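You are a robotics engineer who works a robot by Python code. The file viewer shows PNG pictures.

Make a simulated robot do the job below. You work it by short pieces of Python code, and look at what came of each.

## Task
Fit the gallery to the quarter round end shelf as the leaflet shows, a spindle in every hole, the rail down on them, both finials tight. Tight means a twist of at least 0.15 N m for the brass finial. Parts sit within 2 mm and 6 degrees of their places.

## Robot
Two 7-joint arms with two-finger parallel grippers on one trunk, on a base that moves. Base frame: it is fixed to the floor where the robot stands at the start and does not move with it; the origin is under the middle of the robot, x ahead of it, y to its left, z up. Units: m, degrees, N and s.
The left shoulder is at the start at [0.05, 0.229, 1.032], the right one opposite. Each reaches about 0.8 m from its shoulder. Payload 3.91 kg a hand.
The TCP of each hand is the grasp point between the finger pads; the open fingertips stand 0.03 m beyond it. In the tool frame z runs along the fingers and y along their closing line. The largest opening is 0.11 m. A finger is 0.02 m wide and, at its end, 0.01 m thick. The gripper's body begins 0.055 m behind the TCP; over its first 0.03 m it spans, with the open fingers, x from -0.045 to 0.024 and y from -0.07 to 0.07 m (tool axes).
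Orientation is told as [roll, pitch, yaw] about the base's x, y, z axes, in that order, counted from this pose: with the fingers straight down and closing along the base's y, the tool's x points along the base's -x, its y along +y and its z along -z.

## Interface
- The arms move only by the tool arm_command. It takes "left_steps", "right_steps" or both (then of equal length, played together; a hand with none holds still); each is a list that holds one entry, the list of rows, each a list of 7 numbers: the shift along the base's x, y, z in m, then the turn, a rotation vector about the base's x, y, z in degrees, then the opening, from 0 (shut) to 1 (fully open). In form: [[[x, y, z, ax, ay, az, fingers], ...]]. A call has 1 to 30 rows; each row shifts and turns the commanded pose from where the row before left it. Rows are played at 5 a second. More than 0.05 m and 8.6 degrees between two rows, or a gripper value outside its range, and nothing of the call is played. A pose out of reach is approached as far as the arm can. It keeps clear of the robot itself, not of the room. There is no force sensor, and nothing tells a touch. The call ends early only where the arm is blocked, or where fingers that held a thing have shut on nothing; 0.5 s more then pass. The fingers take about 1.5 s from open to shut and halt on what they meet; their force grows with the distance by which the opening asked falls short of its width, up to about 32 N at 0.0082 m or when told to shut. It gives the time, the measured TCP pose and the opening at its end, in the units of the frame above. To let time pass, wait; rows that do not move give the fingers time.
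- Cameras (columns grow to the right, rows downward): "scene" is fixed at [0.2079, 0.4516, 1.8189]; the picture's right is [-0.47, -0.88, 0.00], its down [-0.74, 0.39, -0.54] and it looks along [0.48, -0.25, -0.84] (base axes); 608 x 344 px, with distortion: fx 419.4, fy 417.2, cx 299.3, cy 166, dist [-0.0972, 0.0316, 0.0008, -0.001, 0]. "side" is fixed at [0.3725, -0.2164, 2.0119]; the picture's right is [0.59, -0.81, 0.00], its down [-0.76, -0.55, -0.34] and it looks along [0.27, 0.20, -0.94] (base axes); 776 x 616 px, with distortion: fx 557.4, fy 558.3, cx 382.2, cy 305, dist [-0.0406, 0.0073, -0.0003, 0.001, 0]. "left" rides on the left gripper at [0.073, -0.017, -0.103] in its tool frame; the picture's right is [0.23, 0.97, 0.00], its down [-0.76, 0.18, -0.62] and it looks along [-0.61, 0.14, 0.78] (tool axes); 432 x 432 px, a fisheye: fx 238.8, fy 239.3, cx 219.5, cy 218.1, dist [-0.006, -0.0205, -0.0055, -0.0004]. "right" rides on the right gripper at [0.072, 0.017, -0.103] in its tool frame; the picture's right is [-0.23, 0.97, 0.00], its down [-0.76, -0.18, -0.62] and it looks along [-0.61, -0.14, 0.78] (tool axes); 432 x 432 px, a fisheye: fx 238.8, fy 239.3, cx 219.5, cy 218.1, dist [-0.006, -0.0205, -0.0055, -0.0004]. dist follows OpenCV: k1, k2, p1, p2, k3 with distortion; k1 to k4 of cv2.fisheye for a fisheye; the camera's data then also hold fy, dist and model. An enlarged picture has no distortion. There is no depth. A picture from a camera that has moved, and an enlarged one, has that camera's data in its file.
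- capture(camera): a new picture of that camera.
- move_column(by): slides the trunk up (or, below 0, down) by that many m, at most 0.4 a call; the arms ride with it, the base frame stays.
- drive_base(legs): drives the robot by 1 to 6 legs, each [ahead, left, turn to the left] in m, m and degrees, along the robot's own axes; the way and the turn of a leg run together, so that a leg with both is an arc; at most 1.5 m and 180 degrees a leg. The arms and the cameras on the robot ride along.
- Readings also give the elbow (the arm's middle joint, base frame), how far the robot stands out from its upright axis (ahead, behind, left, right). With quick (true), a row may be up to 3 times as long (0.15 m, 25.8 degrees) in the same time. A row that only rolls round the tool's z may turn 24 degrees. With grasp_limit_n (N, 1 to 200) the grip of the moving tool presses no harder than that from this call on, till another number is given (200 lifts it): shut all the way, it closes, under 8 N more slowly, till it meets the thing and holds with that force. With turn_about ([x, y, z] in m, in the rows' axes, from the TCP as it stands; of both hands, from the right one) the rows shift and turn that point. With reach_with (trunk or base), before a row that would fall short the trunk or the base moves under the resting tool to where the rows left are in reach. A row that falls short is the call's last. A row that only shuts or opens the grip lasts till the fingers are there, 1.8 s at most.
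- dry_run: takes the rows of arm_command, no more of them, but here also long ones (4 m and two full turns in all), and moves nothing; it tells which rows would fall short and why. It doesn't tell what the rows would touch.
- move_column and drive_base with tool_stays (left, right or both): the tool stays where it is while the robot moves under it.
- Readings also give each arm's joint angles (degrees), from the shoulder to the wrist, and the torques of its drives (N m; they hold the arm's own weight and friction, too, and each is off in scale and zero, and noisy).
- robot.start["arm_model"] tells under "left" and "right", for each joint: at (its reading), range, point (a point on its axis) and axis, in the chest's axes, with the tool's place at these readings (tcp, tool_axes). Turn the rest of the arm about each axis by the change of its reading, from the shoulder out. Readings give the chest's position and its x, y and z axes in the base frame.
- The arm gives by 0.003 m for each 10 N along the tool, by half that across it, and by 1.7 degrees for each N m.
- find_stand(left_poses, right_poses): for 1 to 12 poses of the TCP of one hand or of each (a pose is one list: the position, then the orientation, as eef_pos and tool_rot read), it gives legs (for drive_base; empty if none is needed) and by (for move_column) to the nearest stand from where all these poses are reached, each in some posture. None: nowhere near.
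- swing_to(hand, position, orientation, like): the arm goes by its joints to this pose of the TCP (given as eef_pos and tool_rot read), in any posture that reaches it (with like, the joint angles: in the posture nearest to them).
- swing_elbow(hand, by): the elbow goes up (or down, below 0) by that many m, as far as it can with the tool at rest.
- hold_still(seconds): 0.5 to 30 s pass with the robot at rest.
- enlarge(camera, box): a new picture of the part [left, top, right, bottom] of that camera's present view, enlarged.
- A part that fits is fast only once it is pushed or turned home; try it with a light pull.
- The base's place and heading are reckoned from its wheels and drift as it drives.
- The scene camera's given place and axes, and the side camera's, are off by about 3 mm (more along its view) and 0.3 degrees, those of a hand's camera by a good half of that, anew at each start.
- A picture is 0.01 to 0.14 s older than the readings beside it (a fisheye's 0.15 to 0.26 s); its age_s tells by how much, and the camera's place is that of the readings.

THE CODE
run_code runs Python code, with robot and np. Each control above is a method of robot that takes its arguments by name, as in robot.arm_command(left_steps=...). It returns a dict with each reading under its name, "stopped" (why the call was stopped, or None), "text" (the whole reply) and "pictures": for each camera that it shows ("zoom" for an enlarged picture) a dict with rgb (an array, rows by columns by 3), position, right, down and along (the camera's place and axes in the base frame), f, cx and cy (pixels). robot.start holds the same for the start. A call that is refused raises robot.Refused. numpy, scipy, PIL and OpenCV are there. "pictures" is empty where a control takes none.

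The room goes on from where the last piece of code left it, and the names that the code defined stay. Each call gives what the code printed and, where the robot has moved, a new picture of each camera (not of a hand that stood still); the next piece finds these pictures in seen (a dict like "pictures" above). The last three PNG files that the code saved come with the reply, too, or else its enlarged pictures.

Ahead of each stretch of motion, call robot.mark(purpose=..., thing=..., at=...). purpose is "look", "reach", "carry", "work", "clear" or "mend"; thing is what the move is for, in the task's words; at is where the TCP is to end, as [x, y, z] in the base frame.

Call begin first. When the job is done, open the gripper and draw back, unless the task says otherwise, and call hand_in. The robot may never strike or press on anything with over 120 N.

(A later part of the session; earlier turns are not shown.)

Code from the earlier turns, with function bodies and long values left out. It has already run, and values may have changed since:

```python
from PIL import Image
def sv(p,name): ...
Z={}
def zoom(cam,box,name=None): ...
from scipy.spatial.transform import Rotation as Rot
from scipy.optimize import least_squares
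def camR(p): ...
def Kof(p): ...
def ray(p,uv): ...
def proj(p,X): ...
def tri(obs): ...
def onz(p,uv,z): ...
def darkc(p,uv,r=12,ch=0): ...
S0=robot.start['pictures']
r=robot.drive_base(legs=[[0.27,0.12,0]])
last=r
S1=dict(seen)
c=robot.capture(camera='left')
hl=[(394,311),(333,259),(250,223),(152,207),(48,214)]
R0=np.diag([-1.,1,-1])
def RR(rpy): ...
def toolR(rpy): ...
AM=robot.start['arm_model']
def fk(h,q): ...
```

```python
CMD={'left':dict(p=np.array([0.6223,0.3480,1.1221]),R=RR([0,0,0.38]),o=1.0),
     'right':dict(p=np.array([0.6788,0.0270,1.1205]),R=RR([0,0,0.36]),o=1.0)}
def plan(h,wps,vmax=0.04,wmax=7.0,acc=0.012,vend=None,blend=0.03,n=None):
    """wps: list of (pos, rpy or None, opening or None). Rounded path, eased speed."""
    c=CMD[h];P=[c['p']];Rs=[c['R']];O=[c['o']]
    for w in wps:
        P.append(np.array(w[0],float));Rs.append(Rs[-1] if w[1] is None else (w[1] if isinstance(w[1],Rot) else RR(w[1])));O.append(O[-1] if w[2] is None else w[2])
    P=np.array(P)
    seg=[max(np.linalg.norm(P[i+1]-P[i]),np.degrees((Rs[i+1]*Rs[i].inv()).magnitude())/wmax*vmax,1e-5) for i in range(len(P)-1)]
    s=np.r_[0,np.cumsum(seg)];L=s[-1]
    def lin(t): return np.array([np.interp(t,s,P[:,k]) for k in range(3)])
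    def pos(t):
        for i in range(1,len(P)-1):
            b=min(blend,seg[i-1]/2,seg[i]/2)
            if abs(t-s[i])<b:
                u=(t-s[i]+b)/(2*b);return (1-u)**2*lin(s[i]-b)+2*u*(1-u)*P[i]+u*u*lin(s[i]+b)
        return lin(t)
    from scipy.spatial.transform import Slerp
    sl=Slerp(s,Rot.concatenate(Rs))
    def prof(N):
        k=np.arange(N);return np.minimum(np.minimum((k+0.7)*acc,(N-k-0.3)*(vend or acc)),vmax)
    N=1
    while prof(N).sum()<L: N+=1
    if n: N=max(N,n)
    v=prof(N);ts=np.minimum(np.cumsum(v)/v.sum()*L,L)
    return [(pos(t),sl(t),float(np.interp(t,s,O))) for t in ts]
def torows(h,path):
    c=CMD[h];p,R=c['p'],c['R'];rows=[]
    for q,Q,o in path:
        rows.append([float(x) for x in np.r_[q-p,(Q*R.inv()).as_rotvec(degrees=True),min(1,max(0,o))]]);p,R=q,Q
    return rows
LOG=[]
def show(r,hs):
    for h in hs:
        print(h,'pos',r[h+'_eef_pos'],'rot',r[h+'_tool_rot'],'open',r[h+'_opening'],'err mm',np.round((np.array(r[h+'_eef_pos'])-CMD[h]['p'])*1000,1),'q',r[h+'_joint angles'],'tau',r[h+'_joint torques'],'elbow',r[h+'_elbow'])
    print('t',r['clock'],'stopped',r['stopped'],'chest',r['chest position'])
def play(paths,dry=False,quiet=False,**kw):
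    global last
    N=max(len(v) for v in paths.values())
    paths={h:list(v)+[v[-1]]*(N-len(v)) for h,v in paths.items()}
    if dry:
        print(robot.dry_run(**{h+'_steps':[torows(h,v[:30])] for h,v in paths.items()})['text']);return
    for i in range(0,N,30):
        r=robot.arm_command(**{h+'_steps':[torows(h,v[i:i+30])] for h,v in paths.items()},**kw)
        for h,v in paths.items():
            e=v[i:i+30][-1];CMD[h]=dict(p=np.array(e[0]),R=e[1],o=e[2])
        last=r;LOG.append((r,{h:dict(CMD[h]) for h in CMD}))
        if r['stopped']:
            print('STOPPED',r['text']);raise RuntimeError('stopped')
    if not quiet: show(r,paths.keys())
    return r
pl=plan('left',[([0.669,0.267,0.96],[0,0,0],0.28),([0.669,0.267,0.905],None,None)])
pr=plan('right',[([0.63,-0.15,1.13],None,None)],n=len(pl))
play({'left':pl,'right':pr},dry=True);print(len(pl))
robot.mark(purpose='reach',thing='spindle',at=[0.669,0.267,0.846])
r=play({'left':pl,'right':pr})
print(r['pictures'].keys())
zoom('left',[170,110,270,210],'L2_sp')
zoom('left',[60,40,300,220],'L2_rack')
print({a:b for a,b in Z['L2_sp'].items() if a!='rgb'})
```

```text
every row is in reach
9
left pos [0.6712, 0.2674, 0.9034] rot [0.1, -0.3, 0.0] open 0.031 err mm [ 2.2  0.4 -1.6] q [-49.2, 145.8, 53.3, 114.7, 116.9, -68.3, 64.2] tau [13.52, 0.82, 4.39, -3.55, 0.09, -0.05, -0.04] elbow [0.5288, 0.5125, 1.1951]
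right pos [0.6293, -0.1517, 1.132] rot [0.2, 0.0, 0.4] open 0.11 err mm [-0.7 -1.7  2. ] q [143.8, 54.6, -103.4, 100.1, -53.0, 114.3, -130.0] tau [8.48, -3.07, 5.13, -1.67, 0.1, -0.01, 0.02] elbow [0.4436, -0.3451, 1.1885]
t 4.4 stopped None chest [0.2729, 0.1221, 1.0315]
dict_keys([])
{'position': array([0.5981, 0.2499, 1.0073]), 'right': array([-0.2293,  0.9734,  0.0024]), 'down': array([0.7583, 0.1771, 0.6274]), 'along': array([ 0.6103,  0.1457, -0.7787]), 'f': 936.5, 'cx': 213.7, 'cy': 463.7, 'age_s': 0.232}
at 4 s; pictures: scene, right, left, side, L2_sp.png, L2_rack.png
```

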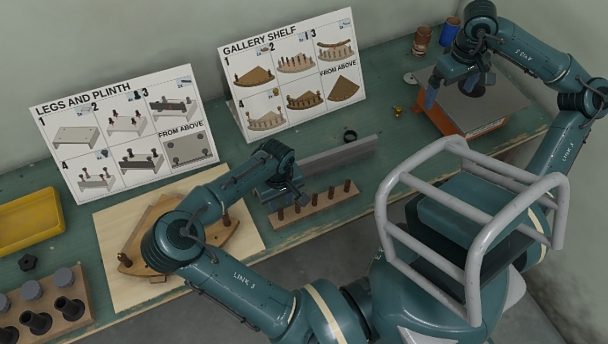

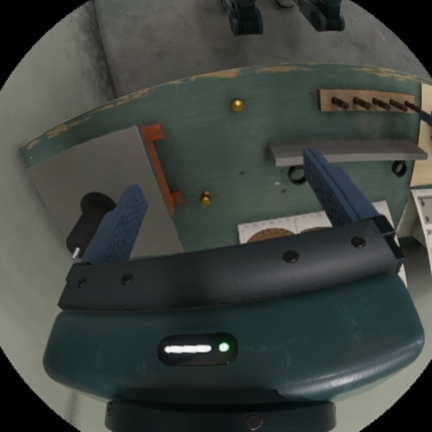

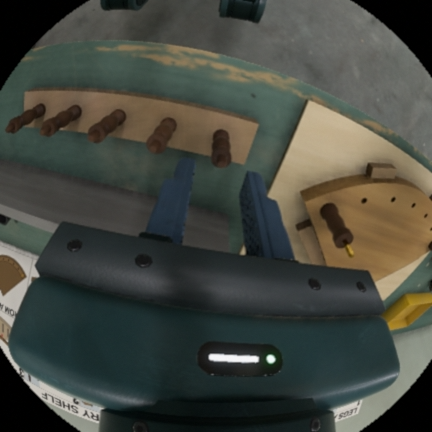

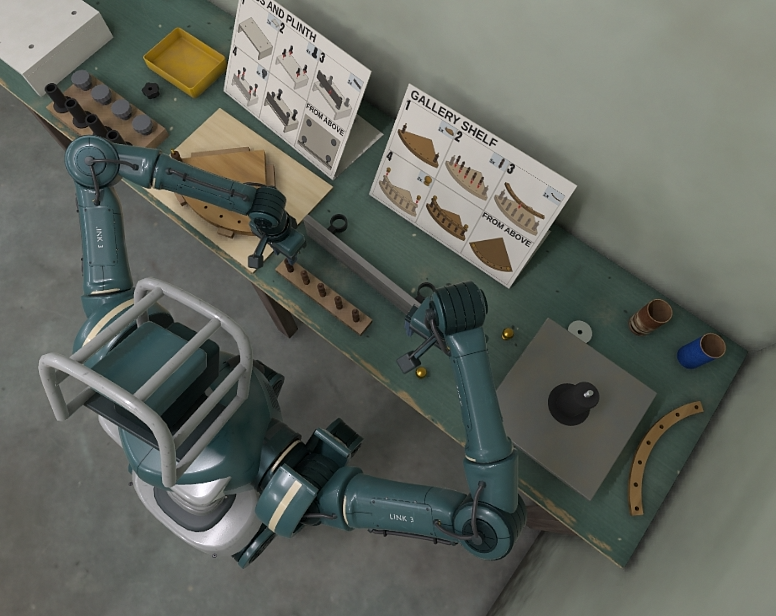

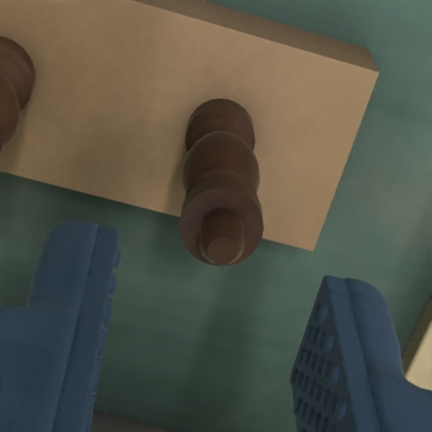

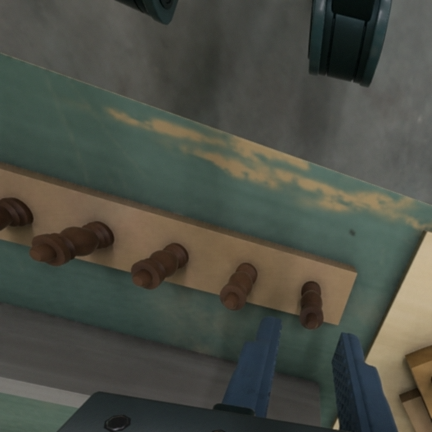

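```python
from PIL import ImageDraw
TC={'left':dict(position=np.array([0.073,-0.017,-0.103]),right=np.array([0.2275,0.9738,0]),down=np.array([-0.7612,0.1778,-0.6236]),along=np.array([-0.6073,0.1419,0.7817])),
    'right':dict(position=np.array([0.0725,0.017,-0.103]),right=np.array([-0.2275,0.9738,0]),down=np.array([-0.7612,-0.1778,-0.6236]),along=np.array([-0.6073,-0.1419,0.7817]))}
def intool(p,h):
    q=dict(p);q.update(TC[h]);return q
def circ(c,r,ax=(0,0,1),n=48):
    ax=np.array(ax,float);ax/=np.linalg.norm(ax);u=np.cross(ax,[0,1,0]);u/=np.linalg.norm(u);v=np.cross(ax,u)
    t=np.linspace(0,2*np.pi,n);return np.array(c)+r*(np.outer(np.cos(t),u)+np.outer(np.sin(t),v))
def overlay(p,curves,name,box=None,k=2,gain=1.6,grid=False):
    im=(255*np.clip(p['rgb']/255.*gain,0,1)**0.85).astype(np.uint8)
    if box is None: box=[0,0,im.shape[1],im.shape[0]]
    I=Image.fromarray(im).crop(box).resize((int((box[2]-box[0])*k),int((box[3]-box[1])*k)),Image.BICUBIC);d=ImageDraw.Draw(I)
    for c in curves:
        uv=(proj(p,c)+0.5-box[:2])*k
        for a in uv: d.ellipse([a[0]-.8,a[1]-.8,a[0]+.8,a[1]+.8],fill=(0,255,255))
    if grid:
        for x in range((box[0]//grid+1)*grid,box[2],grid):
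            d.line([((x+.5-box[0])*k,0),((x+.5-box[0])*k,6)],fill=(255,255,0));d.text(((x+.5-box[0])*k+2,4),str(x),fill=(255,255,0))
        for y in range((box[1]//grid+1)*grid,box[3],grid):
            d.line([(0,(y+.5-box[1])*k),(6,(y+.5-box[1])*k)],fill=(255,255,0));d.text((7,(y+.5-box[1])*k-4),str(y),fill=(255,255,0))
    I.save(name+'.png')
def seg(a,b,n=20): return np.linspace(a,b,n)
pt=intool(Z['L2_sp'],'left')
for a in [(326,276),(292,378),(118,230)]: print('tip',onz(pt,a,0.03))
print('rack corners',tri([(Z['L2_sp'],(379,72)),(Z['L1_rack'],(427,258))]),tri([(Z['L2_sp'],(313,251)),(Z['L1_rack'],(418,310))]))
print(onz(Z['L2_sp'],(379,72),0.798),onz(Z['L2_sp'],(313,251),0.798))
print('pin',onz(Z['L2_sp'],(222,251),0.8555),'collar',onz(Z['L2_sp'],(221.5,226),0.848),'base',onz(Z['L2_sp'],(220,134),0.798))
zoom('left',[190,115,254,179],'L2_sp2')
overlay(Z['L2_sp2'],[],'o1',box=[110,60,320,370],k=3,gain=2.2,grid=20)
overlay(pt,[seg([0.01,s*0.0155,0.03],[-0.01,s*0.0155,0.03]) for s in (1,-1)]+[seg([0.01,s*0.0155,0.03],[0.01,s*0.0155,0.0]) for s in (1,-1)]+[seg([0,0,0.03],[0,0,0.106])],'o2')
```

```text
tip [0.0103 0.0157 0.03  ]
tip [-0.0092  0.0158  0.03  ]
tip [ 0.0105 -0.0173  0.03  ]
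rack corners (array([0.649 , 0.2987, 0.7989]), [0.27, 0.27]) (array([0.6917, 0.2972, 0.7987]), [0.13, 0.13])
[0.6489 0.2989 0.798 ] [0.6921 0.2973 0.798 ]
pin [0.67   0.2687 0.8555] collar [0.6687 0.2684 0.848 ] base [0.6697 0.2687 0.798 ]
at 4 s; pictures: L2_sp2.png, o1.png, o2.png
```

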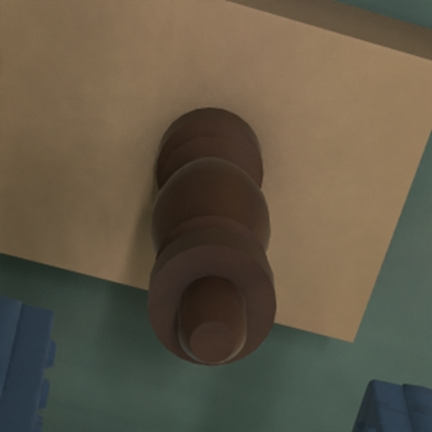

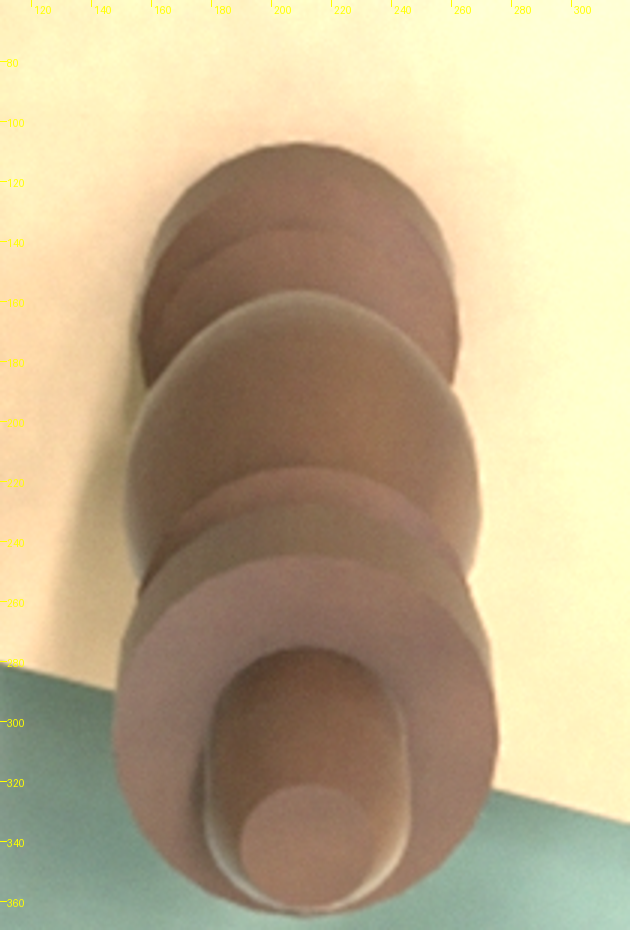

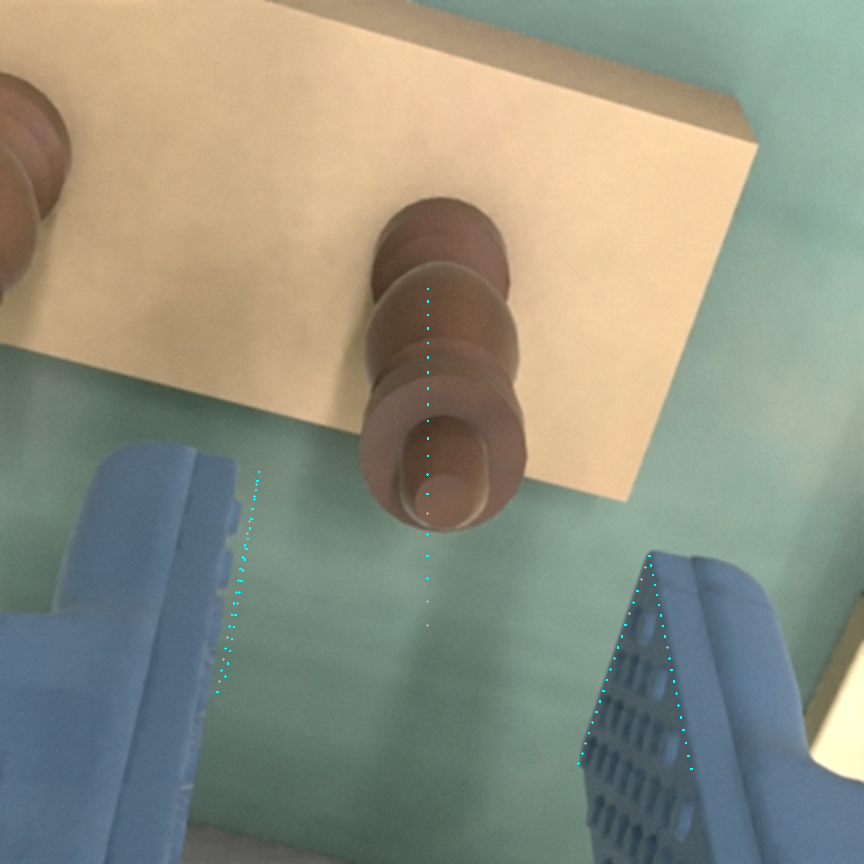

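```python
from scipy import ndimage as ndi
def edgefit(p,curvesfn,x0,ranges=(10,5,3,2),scale=None,prior=None,sig=1.0):
    im=np.sqrt(p['rgb'].astype(float));im=np.stack([ndi.gaussian_filter(im[:,:,k],sig) for k in range(3)],-1)
    x=np.array(x0,float)
    for rg in ranges:
        cs=curvesfn(x);U=[proj(p,c) for c in cs]
        Nn=[]
        for u in U:
            t=np.gradient(u,axis=0);t/=np.linalg.norm(t,axis=1)[:,None];Nn.append(np.c_[t[:,1],-t[:,0]])
        U=np.vstack(U);Nn=np.vstack(Nn);s=np.arange(-rg-.5,rg+.51,0.1)
        Q=U[:,None,:]+s[None,:,None]*Nn[:,None,:]
        def smp(Q): return np.stack([ndi.map_coordinates(im[:,:,k],[Q[...,1],Q[...,0]],order=3,mode='nearest') for k in range(3)],-1)
        g=np.linalg.norm(smp(Q+.5*Nn[:,None,:])-smp(Q-.5*Nn[:,None,:]),axis=-1)
        j=g.argmax(1);T=Q[np.arange(len(U)),j];gm=g.max(1)
        w=np.clip(gm/np.median(gm),0,1)*((j>0)&(j<len(s)-1))*((U>2).all(1)&(U[:,0]<im.shape[1]-3)&(U[:,1]<im.shape[0]-3))
        def f(x):
            r=w*((np.vstack([proj(p,c) for c in curvesfn(x)])-T)*Nn).sum(1)
            return r if prior is None else np.r_[r,prior(x)]
        o=least_squares(f,x,loss='cauchy',f_scale=max(0.5,rg/4),x_scale=scale if scale is not None else 1e-3);x=o.x
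    return x,float(np.median(np.abs(o.fun[:len(w)][w>0])))
def arc(c,r,a0,a1,n=24):
    t=np.radians(np.linspace(a0,a1,n));return np.array(c)+r*np.c_[np.cos(t),np.sin(t),0*t]
p=Z['L2_sp2']
def spc(x,p=p):
    a=np.degrees(np.arctan2(p['position'][1]-x[1],p['position'][0]-x[0]))
    return [arc([x[0],x[1],0.7985],x[3],a-80,a+80),arc([x[0],x[1],x[2]],x[3],a-160,a+160,48),arc([x[0],x[1],x[2]],x[4],a-80,a+80),arc([x[0],x[1],x[5]],x[6],a-150,a+150)]
x,res=edgefit(p,spc,[0.6695,0.2686,0.8465,0.0075,0.0038,0.8555,0.0025],ranges=(5,3,2));print(x*1000,res)
overlay(p,spc(x),'o1',box=[110,60,320,370],k=3,gain=2.0)
def w2t(p,h,X): return TC[h]['position']+camR(TC[h])@(camR(p).T@(np.array(X)-p['position']))
print(w2t(p,'left',[x[0],x[1],0.7985])*1000,w2t(p,'left',[x[0],x[1],x[2]])*1000)
def toolpose(p,h):
    R=camR(p)@camR(TC[h]).T;return p['position']-R@TC[h]['position'],Rot.from_matrix(R@R0).as_euler('xyz',degrees=True)
print(toolpose(p,'left'),toolpose(S1['left'],'left'),toolpose(S0['left'],'left'))
```

```text
[669.3807 268.5856 847.3104   7.6224   3.8846 856.7139   2.5786] 0.1140433576800669
[  2.555    0.8389 106.1574] [ 2.3518  1.0058 57.3477]
(array([0.6715, 0.2674, 0.9047]), array([ 0.1959, -0.2386,  0.1058])) (array([0.6226, 0.3476, 1.1217]), array([-0.0574, -0.0589,  0.4052])) (array([0.3515, 0.2254, 1.1221]), array([-0.0495,  0.0162,  0.0603]))
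at 4 s; pictures: o1.png
```

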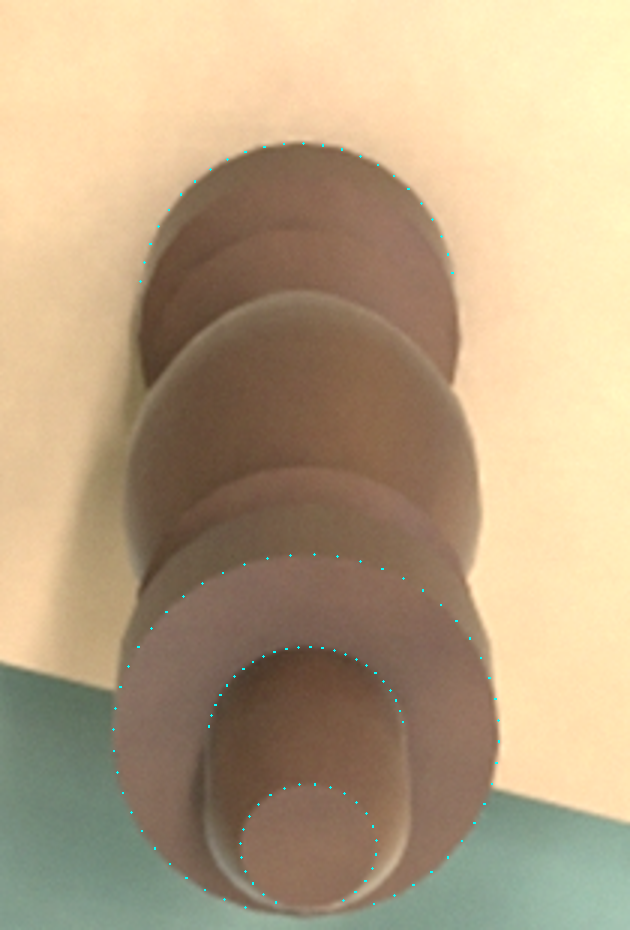

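```python
g=CMD['left']['p']+[-0.0016,0.002,0]
r=play({'left':plan('left',[([g[0],g[1],0.8468],[-0.1,0.15,0],None)],vmax=0.025,vend=0.007)})
p=zoom('left',[180,125,265,230],'L3')
print(toolpose(p,'left'))
x,res=edgefit(p,lambda x:spc(x,p),[0.6694,0.2686,0.8473,0.0076,0.0039,0.8567,0.0026],ranges=(8,5,3,2));print(x*1000,res)
overlay(p,spc(x,p),'o1',k=2,gain=2.0)
print(w2t(p,'left',[x[0],x[1],0.7985])*1000,w2t(p,'left',[x[0],x[1],x[2]])*1000)
```

```text
left pos [0.6677, 0.2689, 0.8466] rot [-0.1, 0.4, 0.2] open 0.031 err mm [ 0.3 -0.1 -0.2] q [-55.2, 146.7, 49.6, 116.3, 110.1, -61.6, 67.3] tau [13.93, 0.8, 3.84, -2.07, 0.03, -0.04, -0.04] elbow [0.5486, 0.5096, 1.1719]
t 5.9 stopped None chest [0.2739, 0.1197, 1.0303]
(array([0.6703, 0.2693, 0.8465]), array([-0.1428,  0.2813,  0.2045]))
[671.0714 267.6864 847.613    7.6709   3.8996 854.5886   3.5776] 0.1024715287487667
[-0.9682 -1.4984 48.0005] [-0.7271 -1.6208 -1.1118]
at 6 s; pictures: scene, left, side, L3.png, o1.png
```

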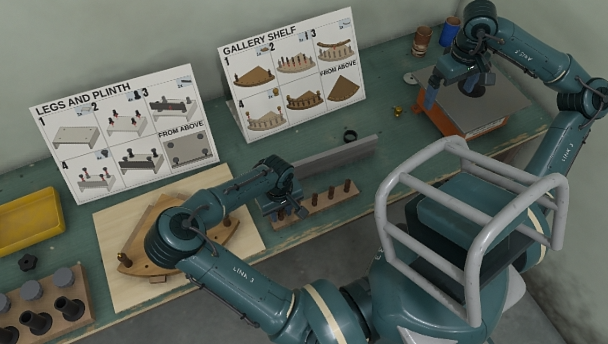

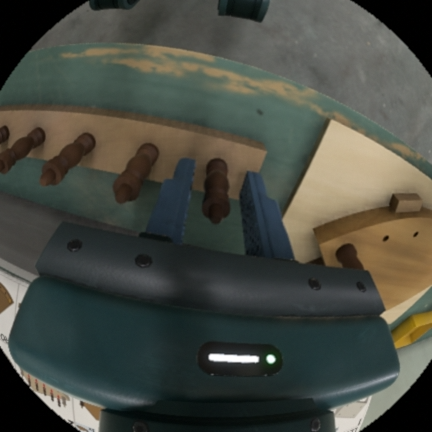

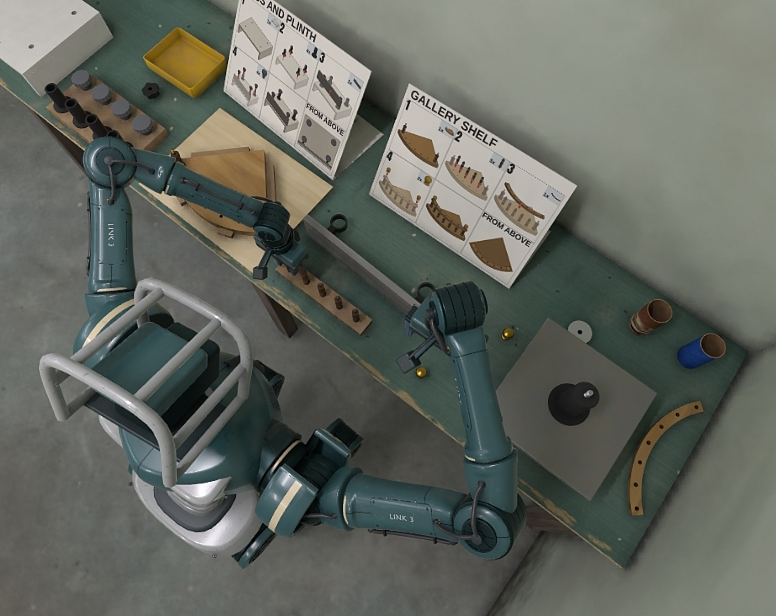

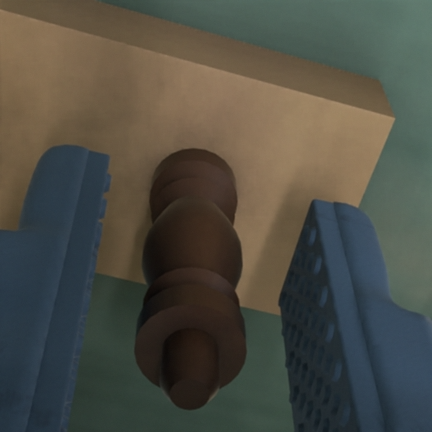

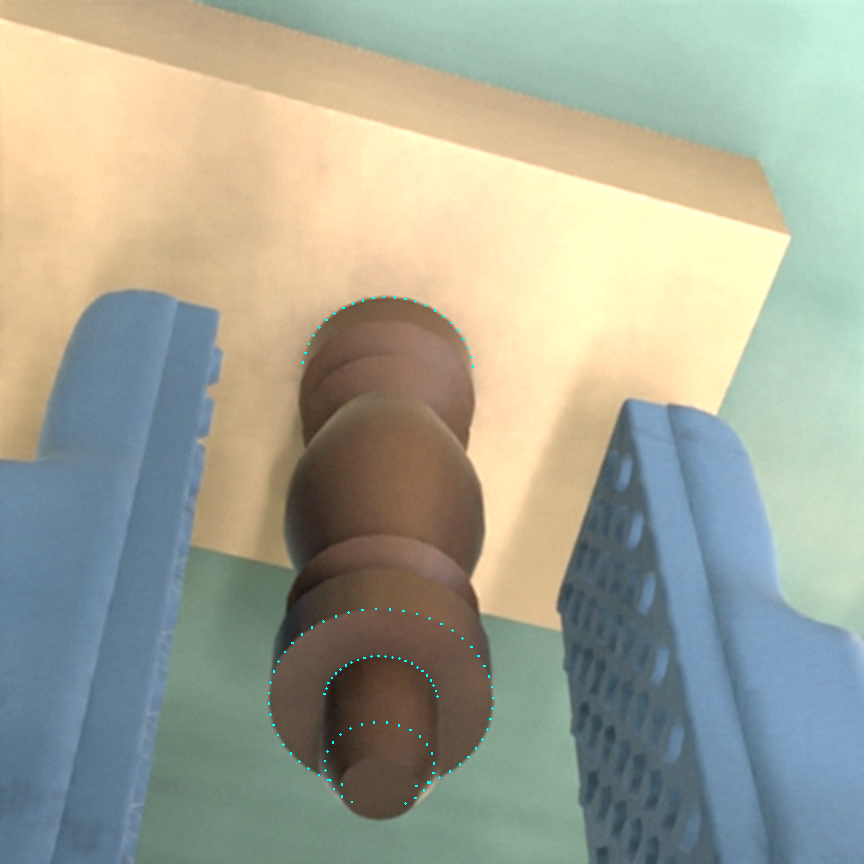

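```python
def here(h,d=(0,0,0),o=None):
    c=CMD[h];return (c['p']+np.array(d,float),c['R'],c['o'] if o is None else o)
r=play({'left':[here('left',(0.0006,-0.0006,0),0.2),here('left',(0.0006,-0.0006,0),0.0)]})
G1=CMD['left']['p'].copy();print(G1)
p=zoom('left',[180,125,265,230],'L4')
if r['left_opening']>0.009:
    robot.mark(purpose='carry',thing='spindle',at=[0.6955,0.6276,0.860])
    r=play({'left':plan('left',[(G1+[0,0,0.085],None,None),([0.66,0.42,0.955],None,None),([0.6955,0.6276,0.93],None,None),([0.6955,0.6276,0.888],None,None)],acc=0.009,vend=0.007)})
    p=zoom('left',[180,125,265,230],'L5')
    zoom('side',[165,140,225,215],'S5')
```

```text
left pos [0.6682, 0.2692, 0.8476] rot [-0.1, 0.3, 0.2] open 0.0145 err mm [0.2 0.8 0.8] q [-55.3, 146.8, 49.6, 116.0, 110.1, -61.6, 67.2] tau [13.76, 1.22, 4.29, -1.96, 0.03, 0.0, -0.01] elbow [0.5487, 0.5087, 1.1714]
t 6.9 stopped None chest [0.274, 0.1197, 1.0304]
[0.668  0.2684 0.8468]
left pos [0.6979, 0.6283, 0.8901] rot [-0.1, 0.4, 0.3] open 0.0145 err mm [2.4 0.7 2.1] q [-43.0, 105.9, 39.8, 87.0, 102.0, -86.6, 7.1] tau [11.08, 11.63, 4.91, -0.89, 0.0, -0.02, 0.04] elbow [0.3974, 0.648, 1.0935]
t 10.7 stopped None chest [0.2738, 0.1216, 1.0326]
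at 11 s; pictures: scene, left, side, L4.png, L5.png, S5.png
```

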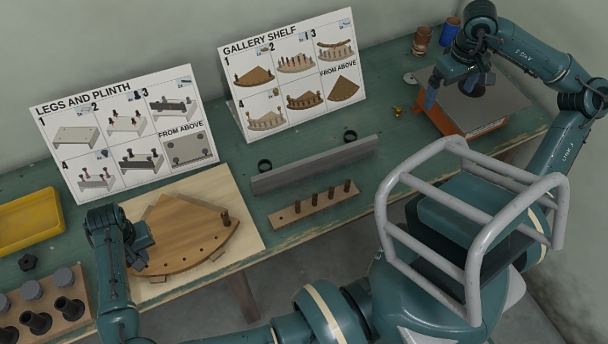

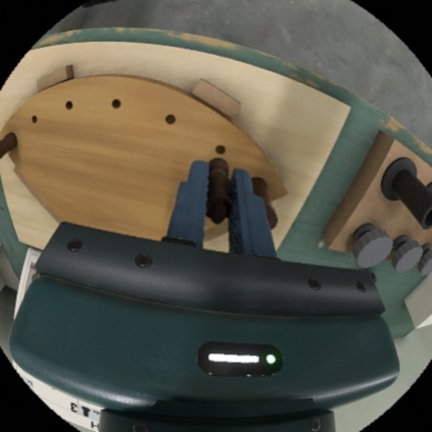

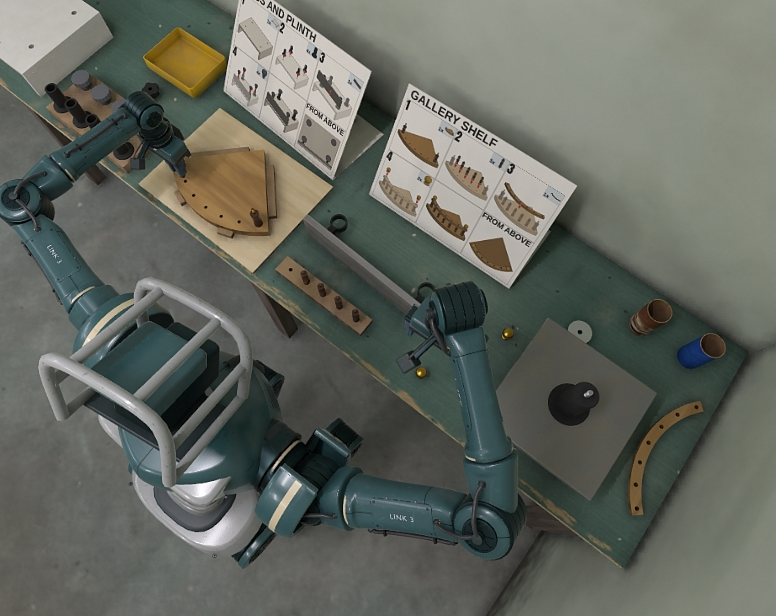

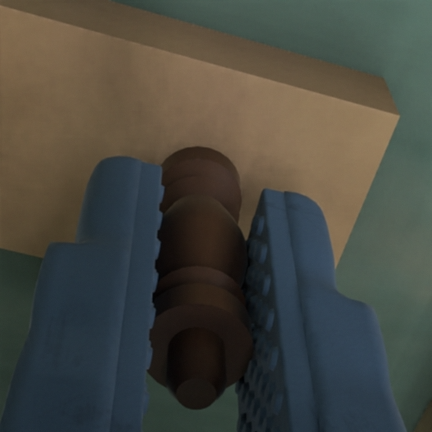

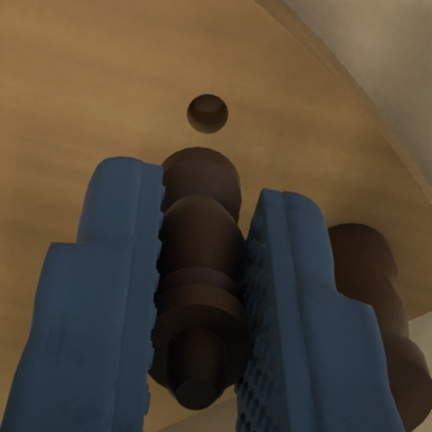

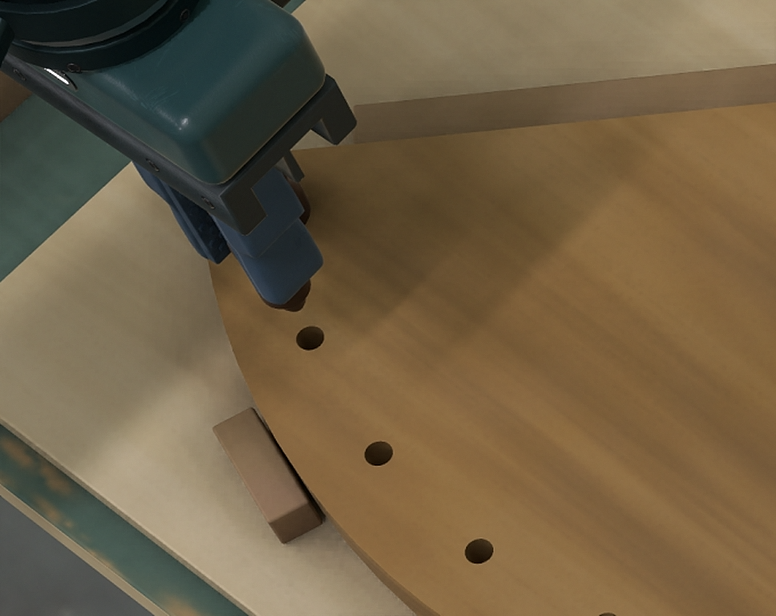

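```python
RAD=0.2108;DA=13.08
def holes_local(ks): 
    a=np.radians(-np.array(ks,float)*DA); return np.c_[RAD*(1-np.cos(a)),RAD*np.sin(a),0*a]   # k=-2 is the far-left hole, origin at middle hole
def shelf_pts(x,ks): return RR(x[3:6]).apply(holes_local(ks))+x[:3]
def ideal(p,h):
    """picture with the camera placed by the commanded pose (no reading noise)"""
    c=CMD[h];R=c['R'].as_matrix()@R0;q=dict(p);q['position']=c['p']+R@TC[h]['position']
    for k in ('right','down','along'): q[k]=R@TC[h][k]
    return q
def zoomat(cam,full,X,half):
    u=proj(full,X)[0];H,W=full['rgb'].shape[:2]
    b=[int(max(0,u[0]-half)),int(max(0,u[1]-half)),int(min(W,u[0]+half)),int(min(H,u[1]+half))]
    return zoom(cam,b)
def fit_shelf(h,ks,x0):
    full=ideal(robot.capture(camera=h)['pictures'][h],h);obs=[]
    for k,X in zip(ks,shelf_pts(x0,ks)):
        p=ideal(zoomat(h,full,X,34),h)
        pxmm=np.linalg.norm(proj(p,X+[0.001,0,0])-proj(p,X))
        y,res=edgefit(p,lambda y:[arc([y[0],y[1],X[2]],y[2],0,352,45)],[X[0],X[1],0.0042],ranges=(3.5*pxmm,2*pxmm,4,2),prior=lambda y:[(y[2]-0.0042)*3000])
        obs.append((p,proj(p,[y[0],y[1],X[2]])[0]));print('  hole',k,y*1000,round(res,2))
    def f(x):
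        rr=[]
        for (p,uv),X in zip(obs,shelf_pts(x,ks)):
            o,d=ray(p,uv);v=X-o;rr+=list((v/np.linalg.norm(v)-d)/0.0003)
        return np.r_[rr,x[3]/0.3,x[4]/0.3,(x[2]-x0[2])/0.002]
    o=least_squares(f,x0,x_scale=[1e-3]*3+[0.1]*3);print('  shelf',o.x,'rms',np.sqrt(np.mean(o.fun**2)).round(2))
    return o.x
SH=np.array([0.6715,0.5361,0.811,0,0,-2.4])
xs=fit_shelf('left',[-2,-1,0,1,2],SH);print(shelf_pts(xs,[-2,-1,0,1,2]))
def held(x,p):
    # x: base centre xyz, top-collar dx,dy
    a=np.degrees(np.arctan2(p['position'][1]-x[1],p['position'][0]-x[0]))
    b=np.array(x[:3]);ax=np.array([x[3],x[4],0.049])/0.049
    return [arc(b,0.0076,a-70,a+70),arc(b+ax*0.049,0.0076,a-150,a+150,48),arc(b+ax*0.049,0.0039,a-80,a+80),arc(b+ax*0.0584,0.00257,a-180,a+170)]
p=ideal(Z['L5'],'left');c=CMD['left']['p']
x0=np.r_[c+[0,-0.0008,-0.048],0,0]
xh,res=edgefit(p,lambda x:held(x,p),x0,ranges=(6,4,3,2),prior=lambda x:[(x[2]-x0[2])*1000]);print((xh-np.r_[c,0,0])*1000,res)
overlay(p,held(xh,p),'o1',gain=2.5)
tip=xh[:3]-np.array([xh[3],xh[4],0.049])/0.049*0.0094
print('offset hole-tip',(shelf_pts(xs,[-2])[0]-tip)*1000)
p=Z['S5'];a,_=darkc(p,(310,338),22);H=onz(p,a,0.811);print(H)
d=tip-shelf_pts(xs,[-2])[0]
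overlay(p,[circ(H+d,0.00257,n=16),circ(H+d+[0,0,0.0094],0.0076,n=30),circ(H,0.0042,n=20)],'o2',box=[250,260,350,360],k=8,gain=2)
```

```text
hole -2 [693.75   627.9895   4.12  ] 0.09
  hole -1 [676.4143 584.4986   4.1269] 0.1
  hole 0 [669.2666 538.2049   4.1088] 0.1
  hole 1 [672.7884 491.5248   4.0766] 0.1
  hole 2 [686.5897 446.7725   3.8943] 0.07
  shelf [ 0.6704  0.5364  0.8065 -0.0516  0.2146 -2.2675] rms 0.76
[[0.6956 0.6284 0.8063]
 [0.6777 0.5839 0.8064]
 [0.6704 0.5364 0.8065]
 [0.674  0.4885 0.8065]
 [0.6883 0.4427 0.8065]]
[ -0.0572  -1.1287 -47.0318  -0.0555   0.1451] 0.11311571323303776
offset hole-tip [  0.1926   1.9708 -25.2427]
[0.7001 0.6288 0.811 ]
at 11 s; pictures: o1.png, o2.png
```

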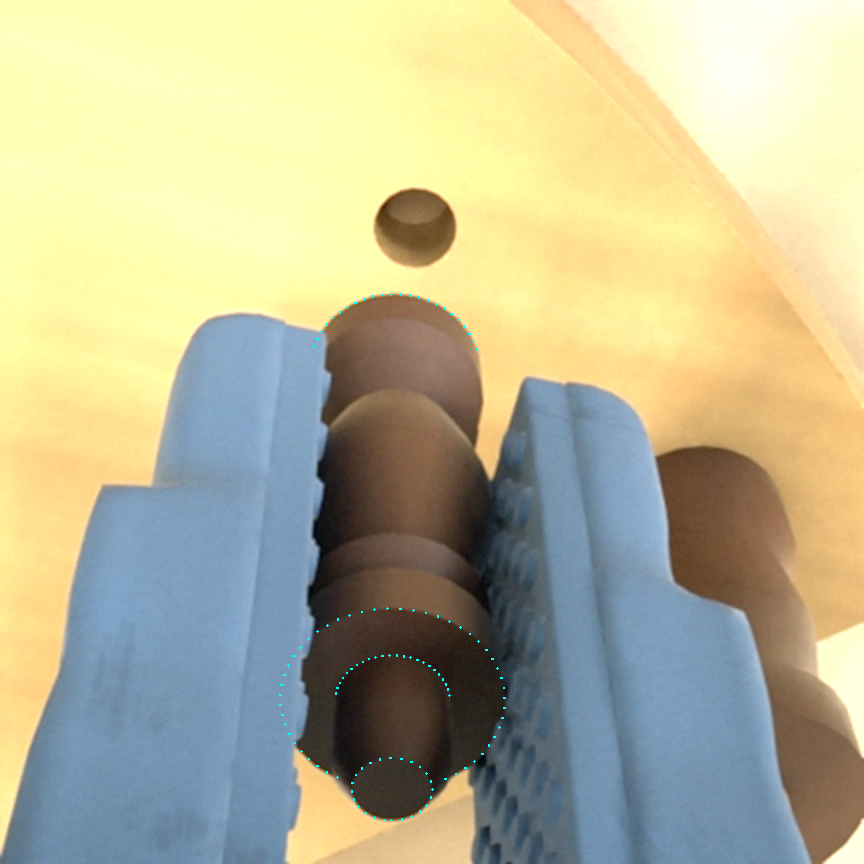

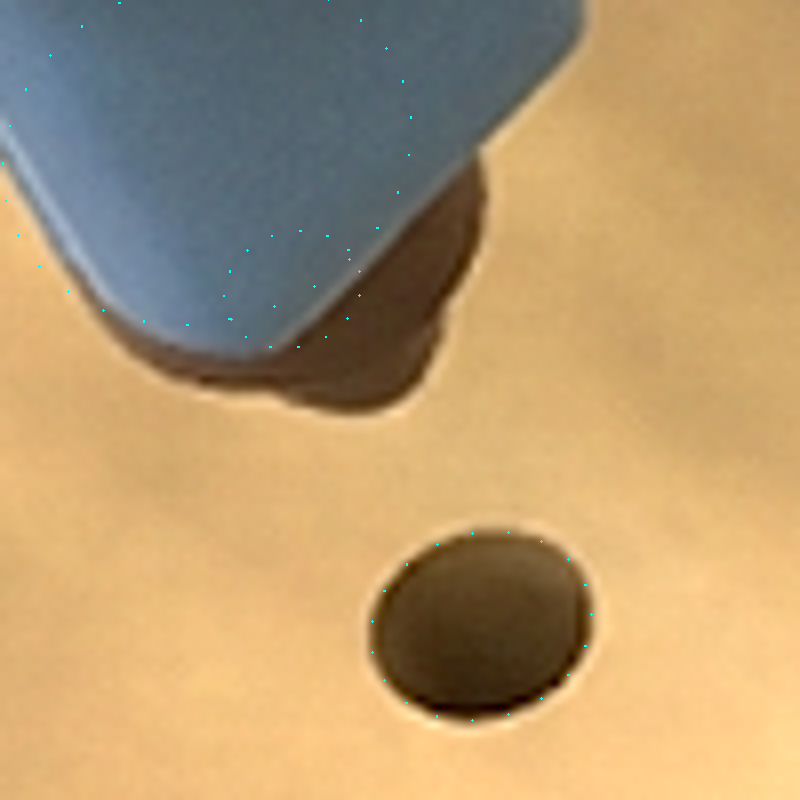

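```python
def side_tip(p,H0,d0,name='o2'):
    y,res=edgefit(p,lambda y:[arc([y[0],y[1],0.811],y[2],0,352,45)],[H0[0],H0[1],0.0042],ranges=(8,4,2),prior=lambda y:[(y[2]-0.0042)*3000])
    H=np.array([y[0],y[1],0.811]);a=np.degrees(np.arctan2(p['position'][1]-H[1],p['position'][0]-H[0]))
    def cv(e):
        t=H+[e[0],e[1],d0[2]]
        return [arc(t,0.00257,a-25,a+25,8),arc(t+[0,0,0.0026],0.0039,a+35,a+60,6),arc(t+[0,0,0.0026],0.0039,a-60,a-35,6),arc(t+[0,0,0.0094],0.0076,a+38,a+65,10),arc(t+[0,0,0.0094],0.0076,a-65,a-38,10)]
    # outer silhouette only: work on a picture in which the blue finger is as dark as the spindle
    q=dict(p);q['rgb']=np.repeat(np.maximum(p['rgb'][:,:,:1],60),3,2)
    e,res=edgefit(q,cv,d0[:2],ranges=(12,8,4,2,2),sig=0.7)
    u=proj(p,H)[0].astype(int);overlay(p,cv(e)+[circ(H,y[2],n=20)],name,box=[u[0]-60,u[1]-80,u[0]+40,u[1]+20],k=6,gain=2)
    d=np.r_[e,d0[2]];v=H+d-p['position'];print('hole r',y[2],res);return d,v/v[2]
ds,vs=side_tip(Z['S5'],H,np.array([0.002,-0.002,0.020]));print(ds*1000,vs)
cam=ideal(Z['L5'],'left')['position'];h0=np.array([0.69375,0.62799,0.811])
def combine(cam,h0,tip,ds,vs):
    # unknown: scale of hole ray, scale of tip ray, slide along side ray
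    def f(u):
        Hh=cam+(h0-cam)*u[0];T=cam+(tip-cam)*u[1]
        return np.r_[(T-Hh-(ds+vs*u[2]))/0.00015,(u[1]-1)/0.01]
    o=least_squares(f,[1,1,0]);u=o.x;Hh=cam+(h0-cam)*u[0];T=cam+(tip-cam)*u[1];print('  u',u,'res',o.fun,'hole',Hh,'tip',T)
    return Hh-T
print(combine(cam,h0,tip,ds,vs)*1000)
```

```text
hole r 0.004213742843270778 0.13636930937629638
[ 0.6108 -2.622  20.    ] [-0.2779 -0.7135  1.    ]
  u [ 0.9546  0.959  -0.0015] res [ 6.2172  1.1661  2.56   -4.0961] hole [0.6905 0.6272 0.8192] tip [0.6925 0.6258 0.8381]
[ -1.9486   1.4069 -18.9261]
at 11 s; pictures: o2.png
```

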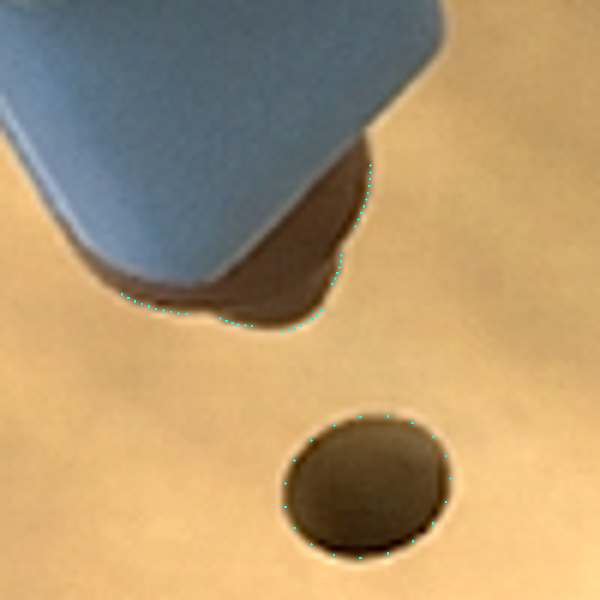

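```python
p=zoom('side',[165,140,225,215],'S5b');print(p['age_s'],Z['S5']['age_s'])
ds,vs=side_tip(p,H,np.array([0.001,-0.002,0.020]));print(ds*1000,vs)
print(combine(cam,h0,tip,ds,vs)*1000)
p2=zoom('left',[180,125,265,230],'L5b')
print(darkc(Z['L5'],(207,113),30),darkc(p2,(207,113),30),toolpose(Z['L5'],'left'),toolpose(p2,'left'))
```

```text
0.101 0.101
hole r 0.004211487650239628 0.13771037660245034
[ 0.6088 -2.6135 20.    ] [-0.2779 -0.7135  1.    ]
  u [ 0.9547  0.959  -0.0014] res [ 6.219   1.1664  2.5608 -4.0973] hole [0.6905 0.6272 0.8192] tip [0.6925 0.6258 0.8381]
[ -1.9429   1.4082 -18.9401]
(array([207.1779, 113.2269]), array([  10,   11,   41,   40, 1287], dtype=int32)) (array([207.1742, 113.2418]), array([  10,   11,   41,   40, 1286], dtype=int32)) (array([0.6983, 0.6276, 0.8884]), array([-0.1683,  0.2426,  0.2754])) (array([0.6983, 0.6276, 0.8884]), array([-0.1683,  0.2426,  0.2754]))
at 11 s; pictures: S5b.png, o2.png, L5b.png
```

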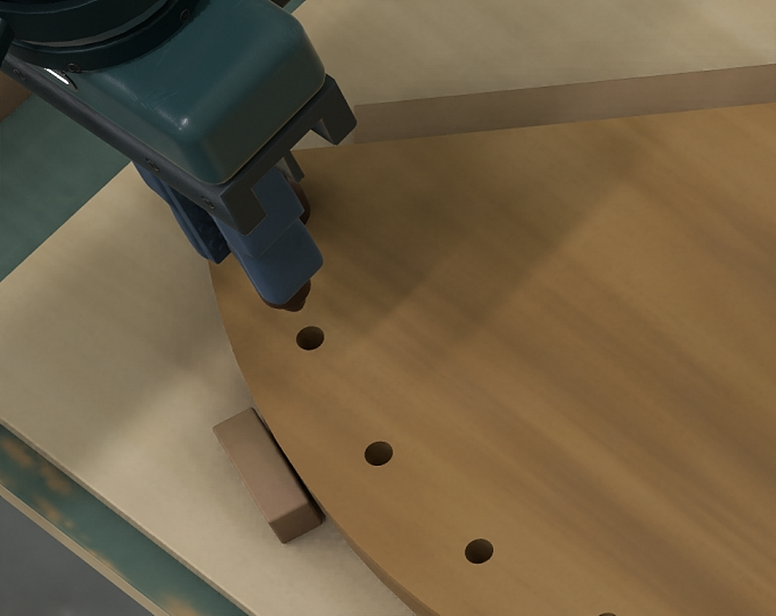

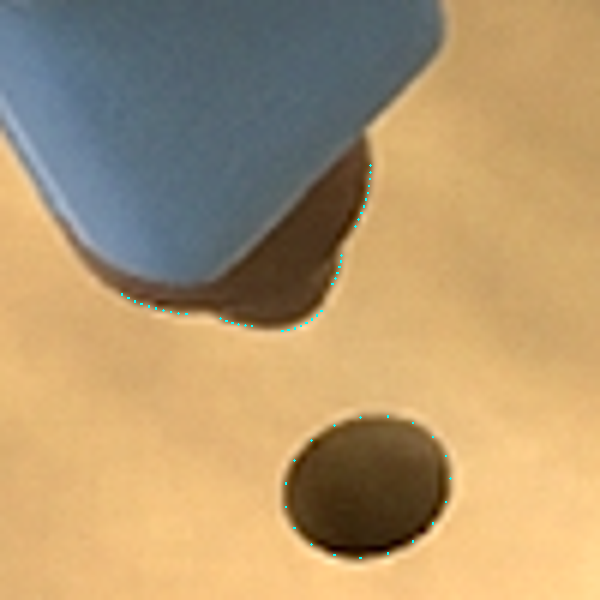

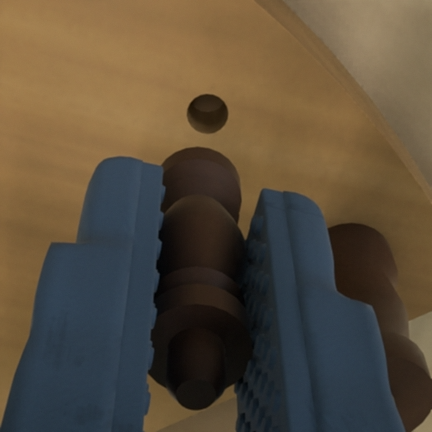

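```python
r=robot.hold_still(seconds=0.5);show(r,['left'])
p=zoom('side',[165,140,225,215],'S5b')
ds,vs=side_tip(p,H,np.array([0.001,-0.002,0.020]));print(ds*1000,vs)
p2=zoom('left',[180,125,265,230],'L5b')
a,_=darkc(p2,(207,113),30);print(a,toolpose(p2,'left'))
h0=onz(ideal(p2,'left'),a,0.811);print(h0)
print(combine(cam,h0,tip,ds,vs)*1000)
xs=fit_shelf('left',[-2,-1,0,1,2],SH);print((shelf_pts(xs,[-2])[0]-tip)*1000)
```

```text
left pos [0.6979, 0.6283, 0.8904] rot [-0.2, 0.3, 0.3] open 0.0145 err mm [2.4 0.7 2.4] q [-43.0, 105.9, 39.9, 87.0, 102.0, -86.7, 7.1] tau [10.94, 12.62, 5.26, -1.23, 0.05, -0.07, -0.01] elbow [0.3974, 0.648, 1.0935]
t 11.2 stopped None chest [0.2738, 0.1215, 1.0326]
hole r 0.004212631520325862 0.10747090663973027
[ 0.4786 -2.9256 20.    ] [-0.2778 -0.7133  1.    ]
[210.6211 122.7189] (array([0.6983, 0.6276, 0.8887]), array([-0.1884,  0.2237,  0.2715]))
[0.6954 0.6291 0.811 ]
  u [ 0.9967  1.0035 -0.0005] res [-0.6404 -0.1312 -0.2715  0.3506] hole [0.6952 0.6291 0.8116] tip [0.6957 0.6265 0.831 ]
[ -0.5332   2.5584 -19.417 ]
  hole -2 [695.5285 629.113    4.1912] 0.09
  hole -1 [677.8968 584.9145   4.1952] 0.09
  hole 0 [670.6157 537.8688   4.1797] 0.08
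  hole 1 [674.1828 490.4259   4.1451] 0.1
  hole 2 [688.2201 444.9347   3.9533] 0.07
  shelf [ 0.671   0.5373  0.8094 -0.0513  0.1893 -2.2798] rms 0.53
[  0.8152   2.8185 -22.2743]
at 11 s; pictures: scene, side, S5b.png, o2.png, L5b.png
```

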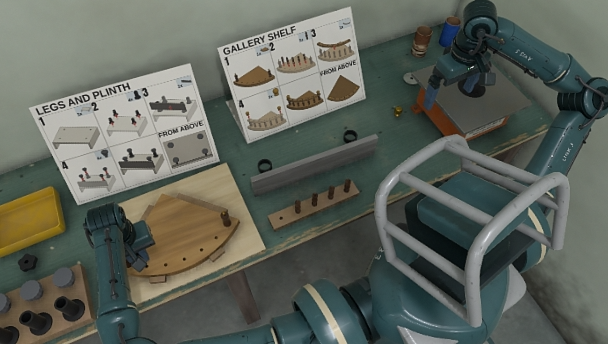

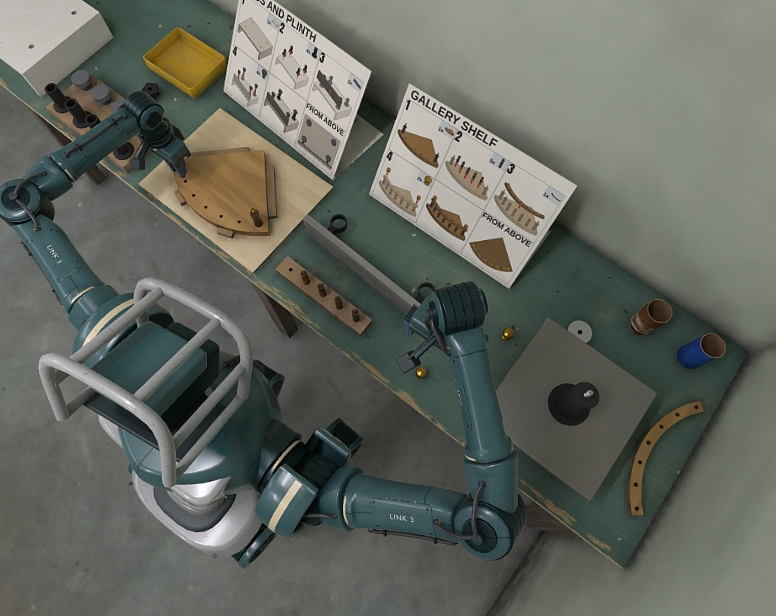

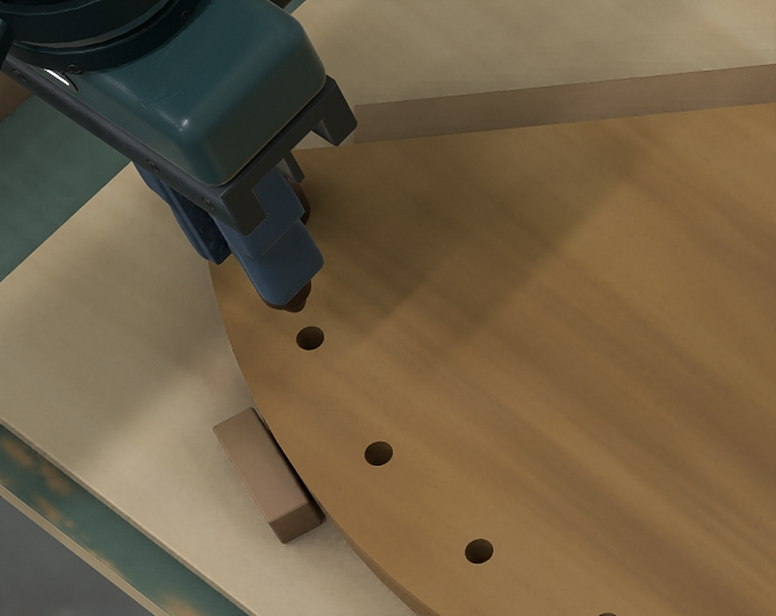

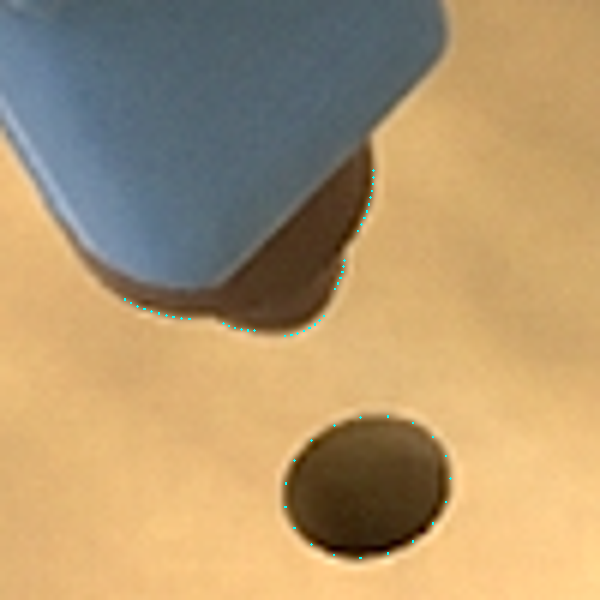

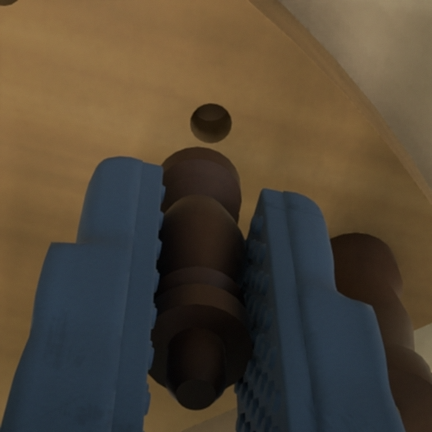

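```python
def still(path,n=2): return list(path)+[path[-1]]*n
c=CMD['left']['p'].copy()
r=play({'left':still(plan('left',[(c+[-0.0005,0.0026,-0.016],None,None)],vmax=0.008,acc=0.006,vend=0.003))})
p=zoom('side',[165,140,225,215])
ds,vs=side_tip(p,H,np.array([0.0,0.0,0.0034]));print(ds*1000,vs)
p2=zoom('left',[180,125,265,230],'L6')
xs2=fit_shelf('left',[-1,0,1],SH);print((shelf_pts(xs2,[-2])[0]-CMD['left']['p'])*1000)
```

```text
left pos [0.6969, 0.6318, 0.8711] rot [-0.1, 0.4, 0.2] open 0.0145 err mm [ 1.9  1.6 -0.9] q [-44.4, 105.4, 38.9, 87.1, 101.5, -84.4, 6.6] tau [10.31, 12.13, 5.65, -1.44, 0.08, -0.07, 0.0] elbow [0.398, 0.6473, 1.0881]
t 12.5 stopped None chest [0.2738, 0.1215, 1.0326]
hole r 0.0042170955574103 0.09301642520868199
[-0.7575  0.6768  3.4   ] [-0.2729 -0.7064  1.    ]
  hole -1 [678.5924 584.2312   4.194 ] 0.1
  hole 0 [671.4201 537.2564   4.1845] 0.09
  hole 1 [674.9275 489.8008   4.1408] 0.09
  shelf [ 0.6719  0.5365  0.8093 -0.0851  0.0253 -2.2486] rms 0.38
[  2.1053  -1.7158 -62.8407]
at 13 s; pictures: scene, left, side, o2.png, L6.png
```

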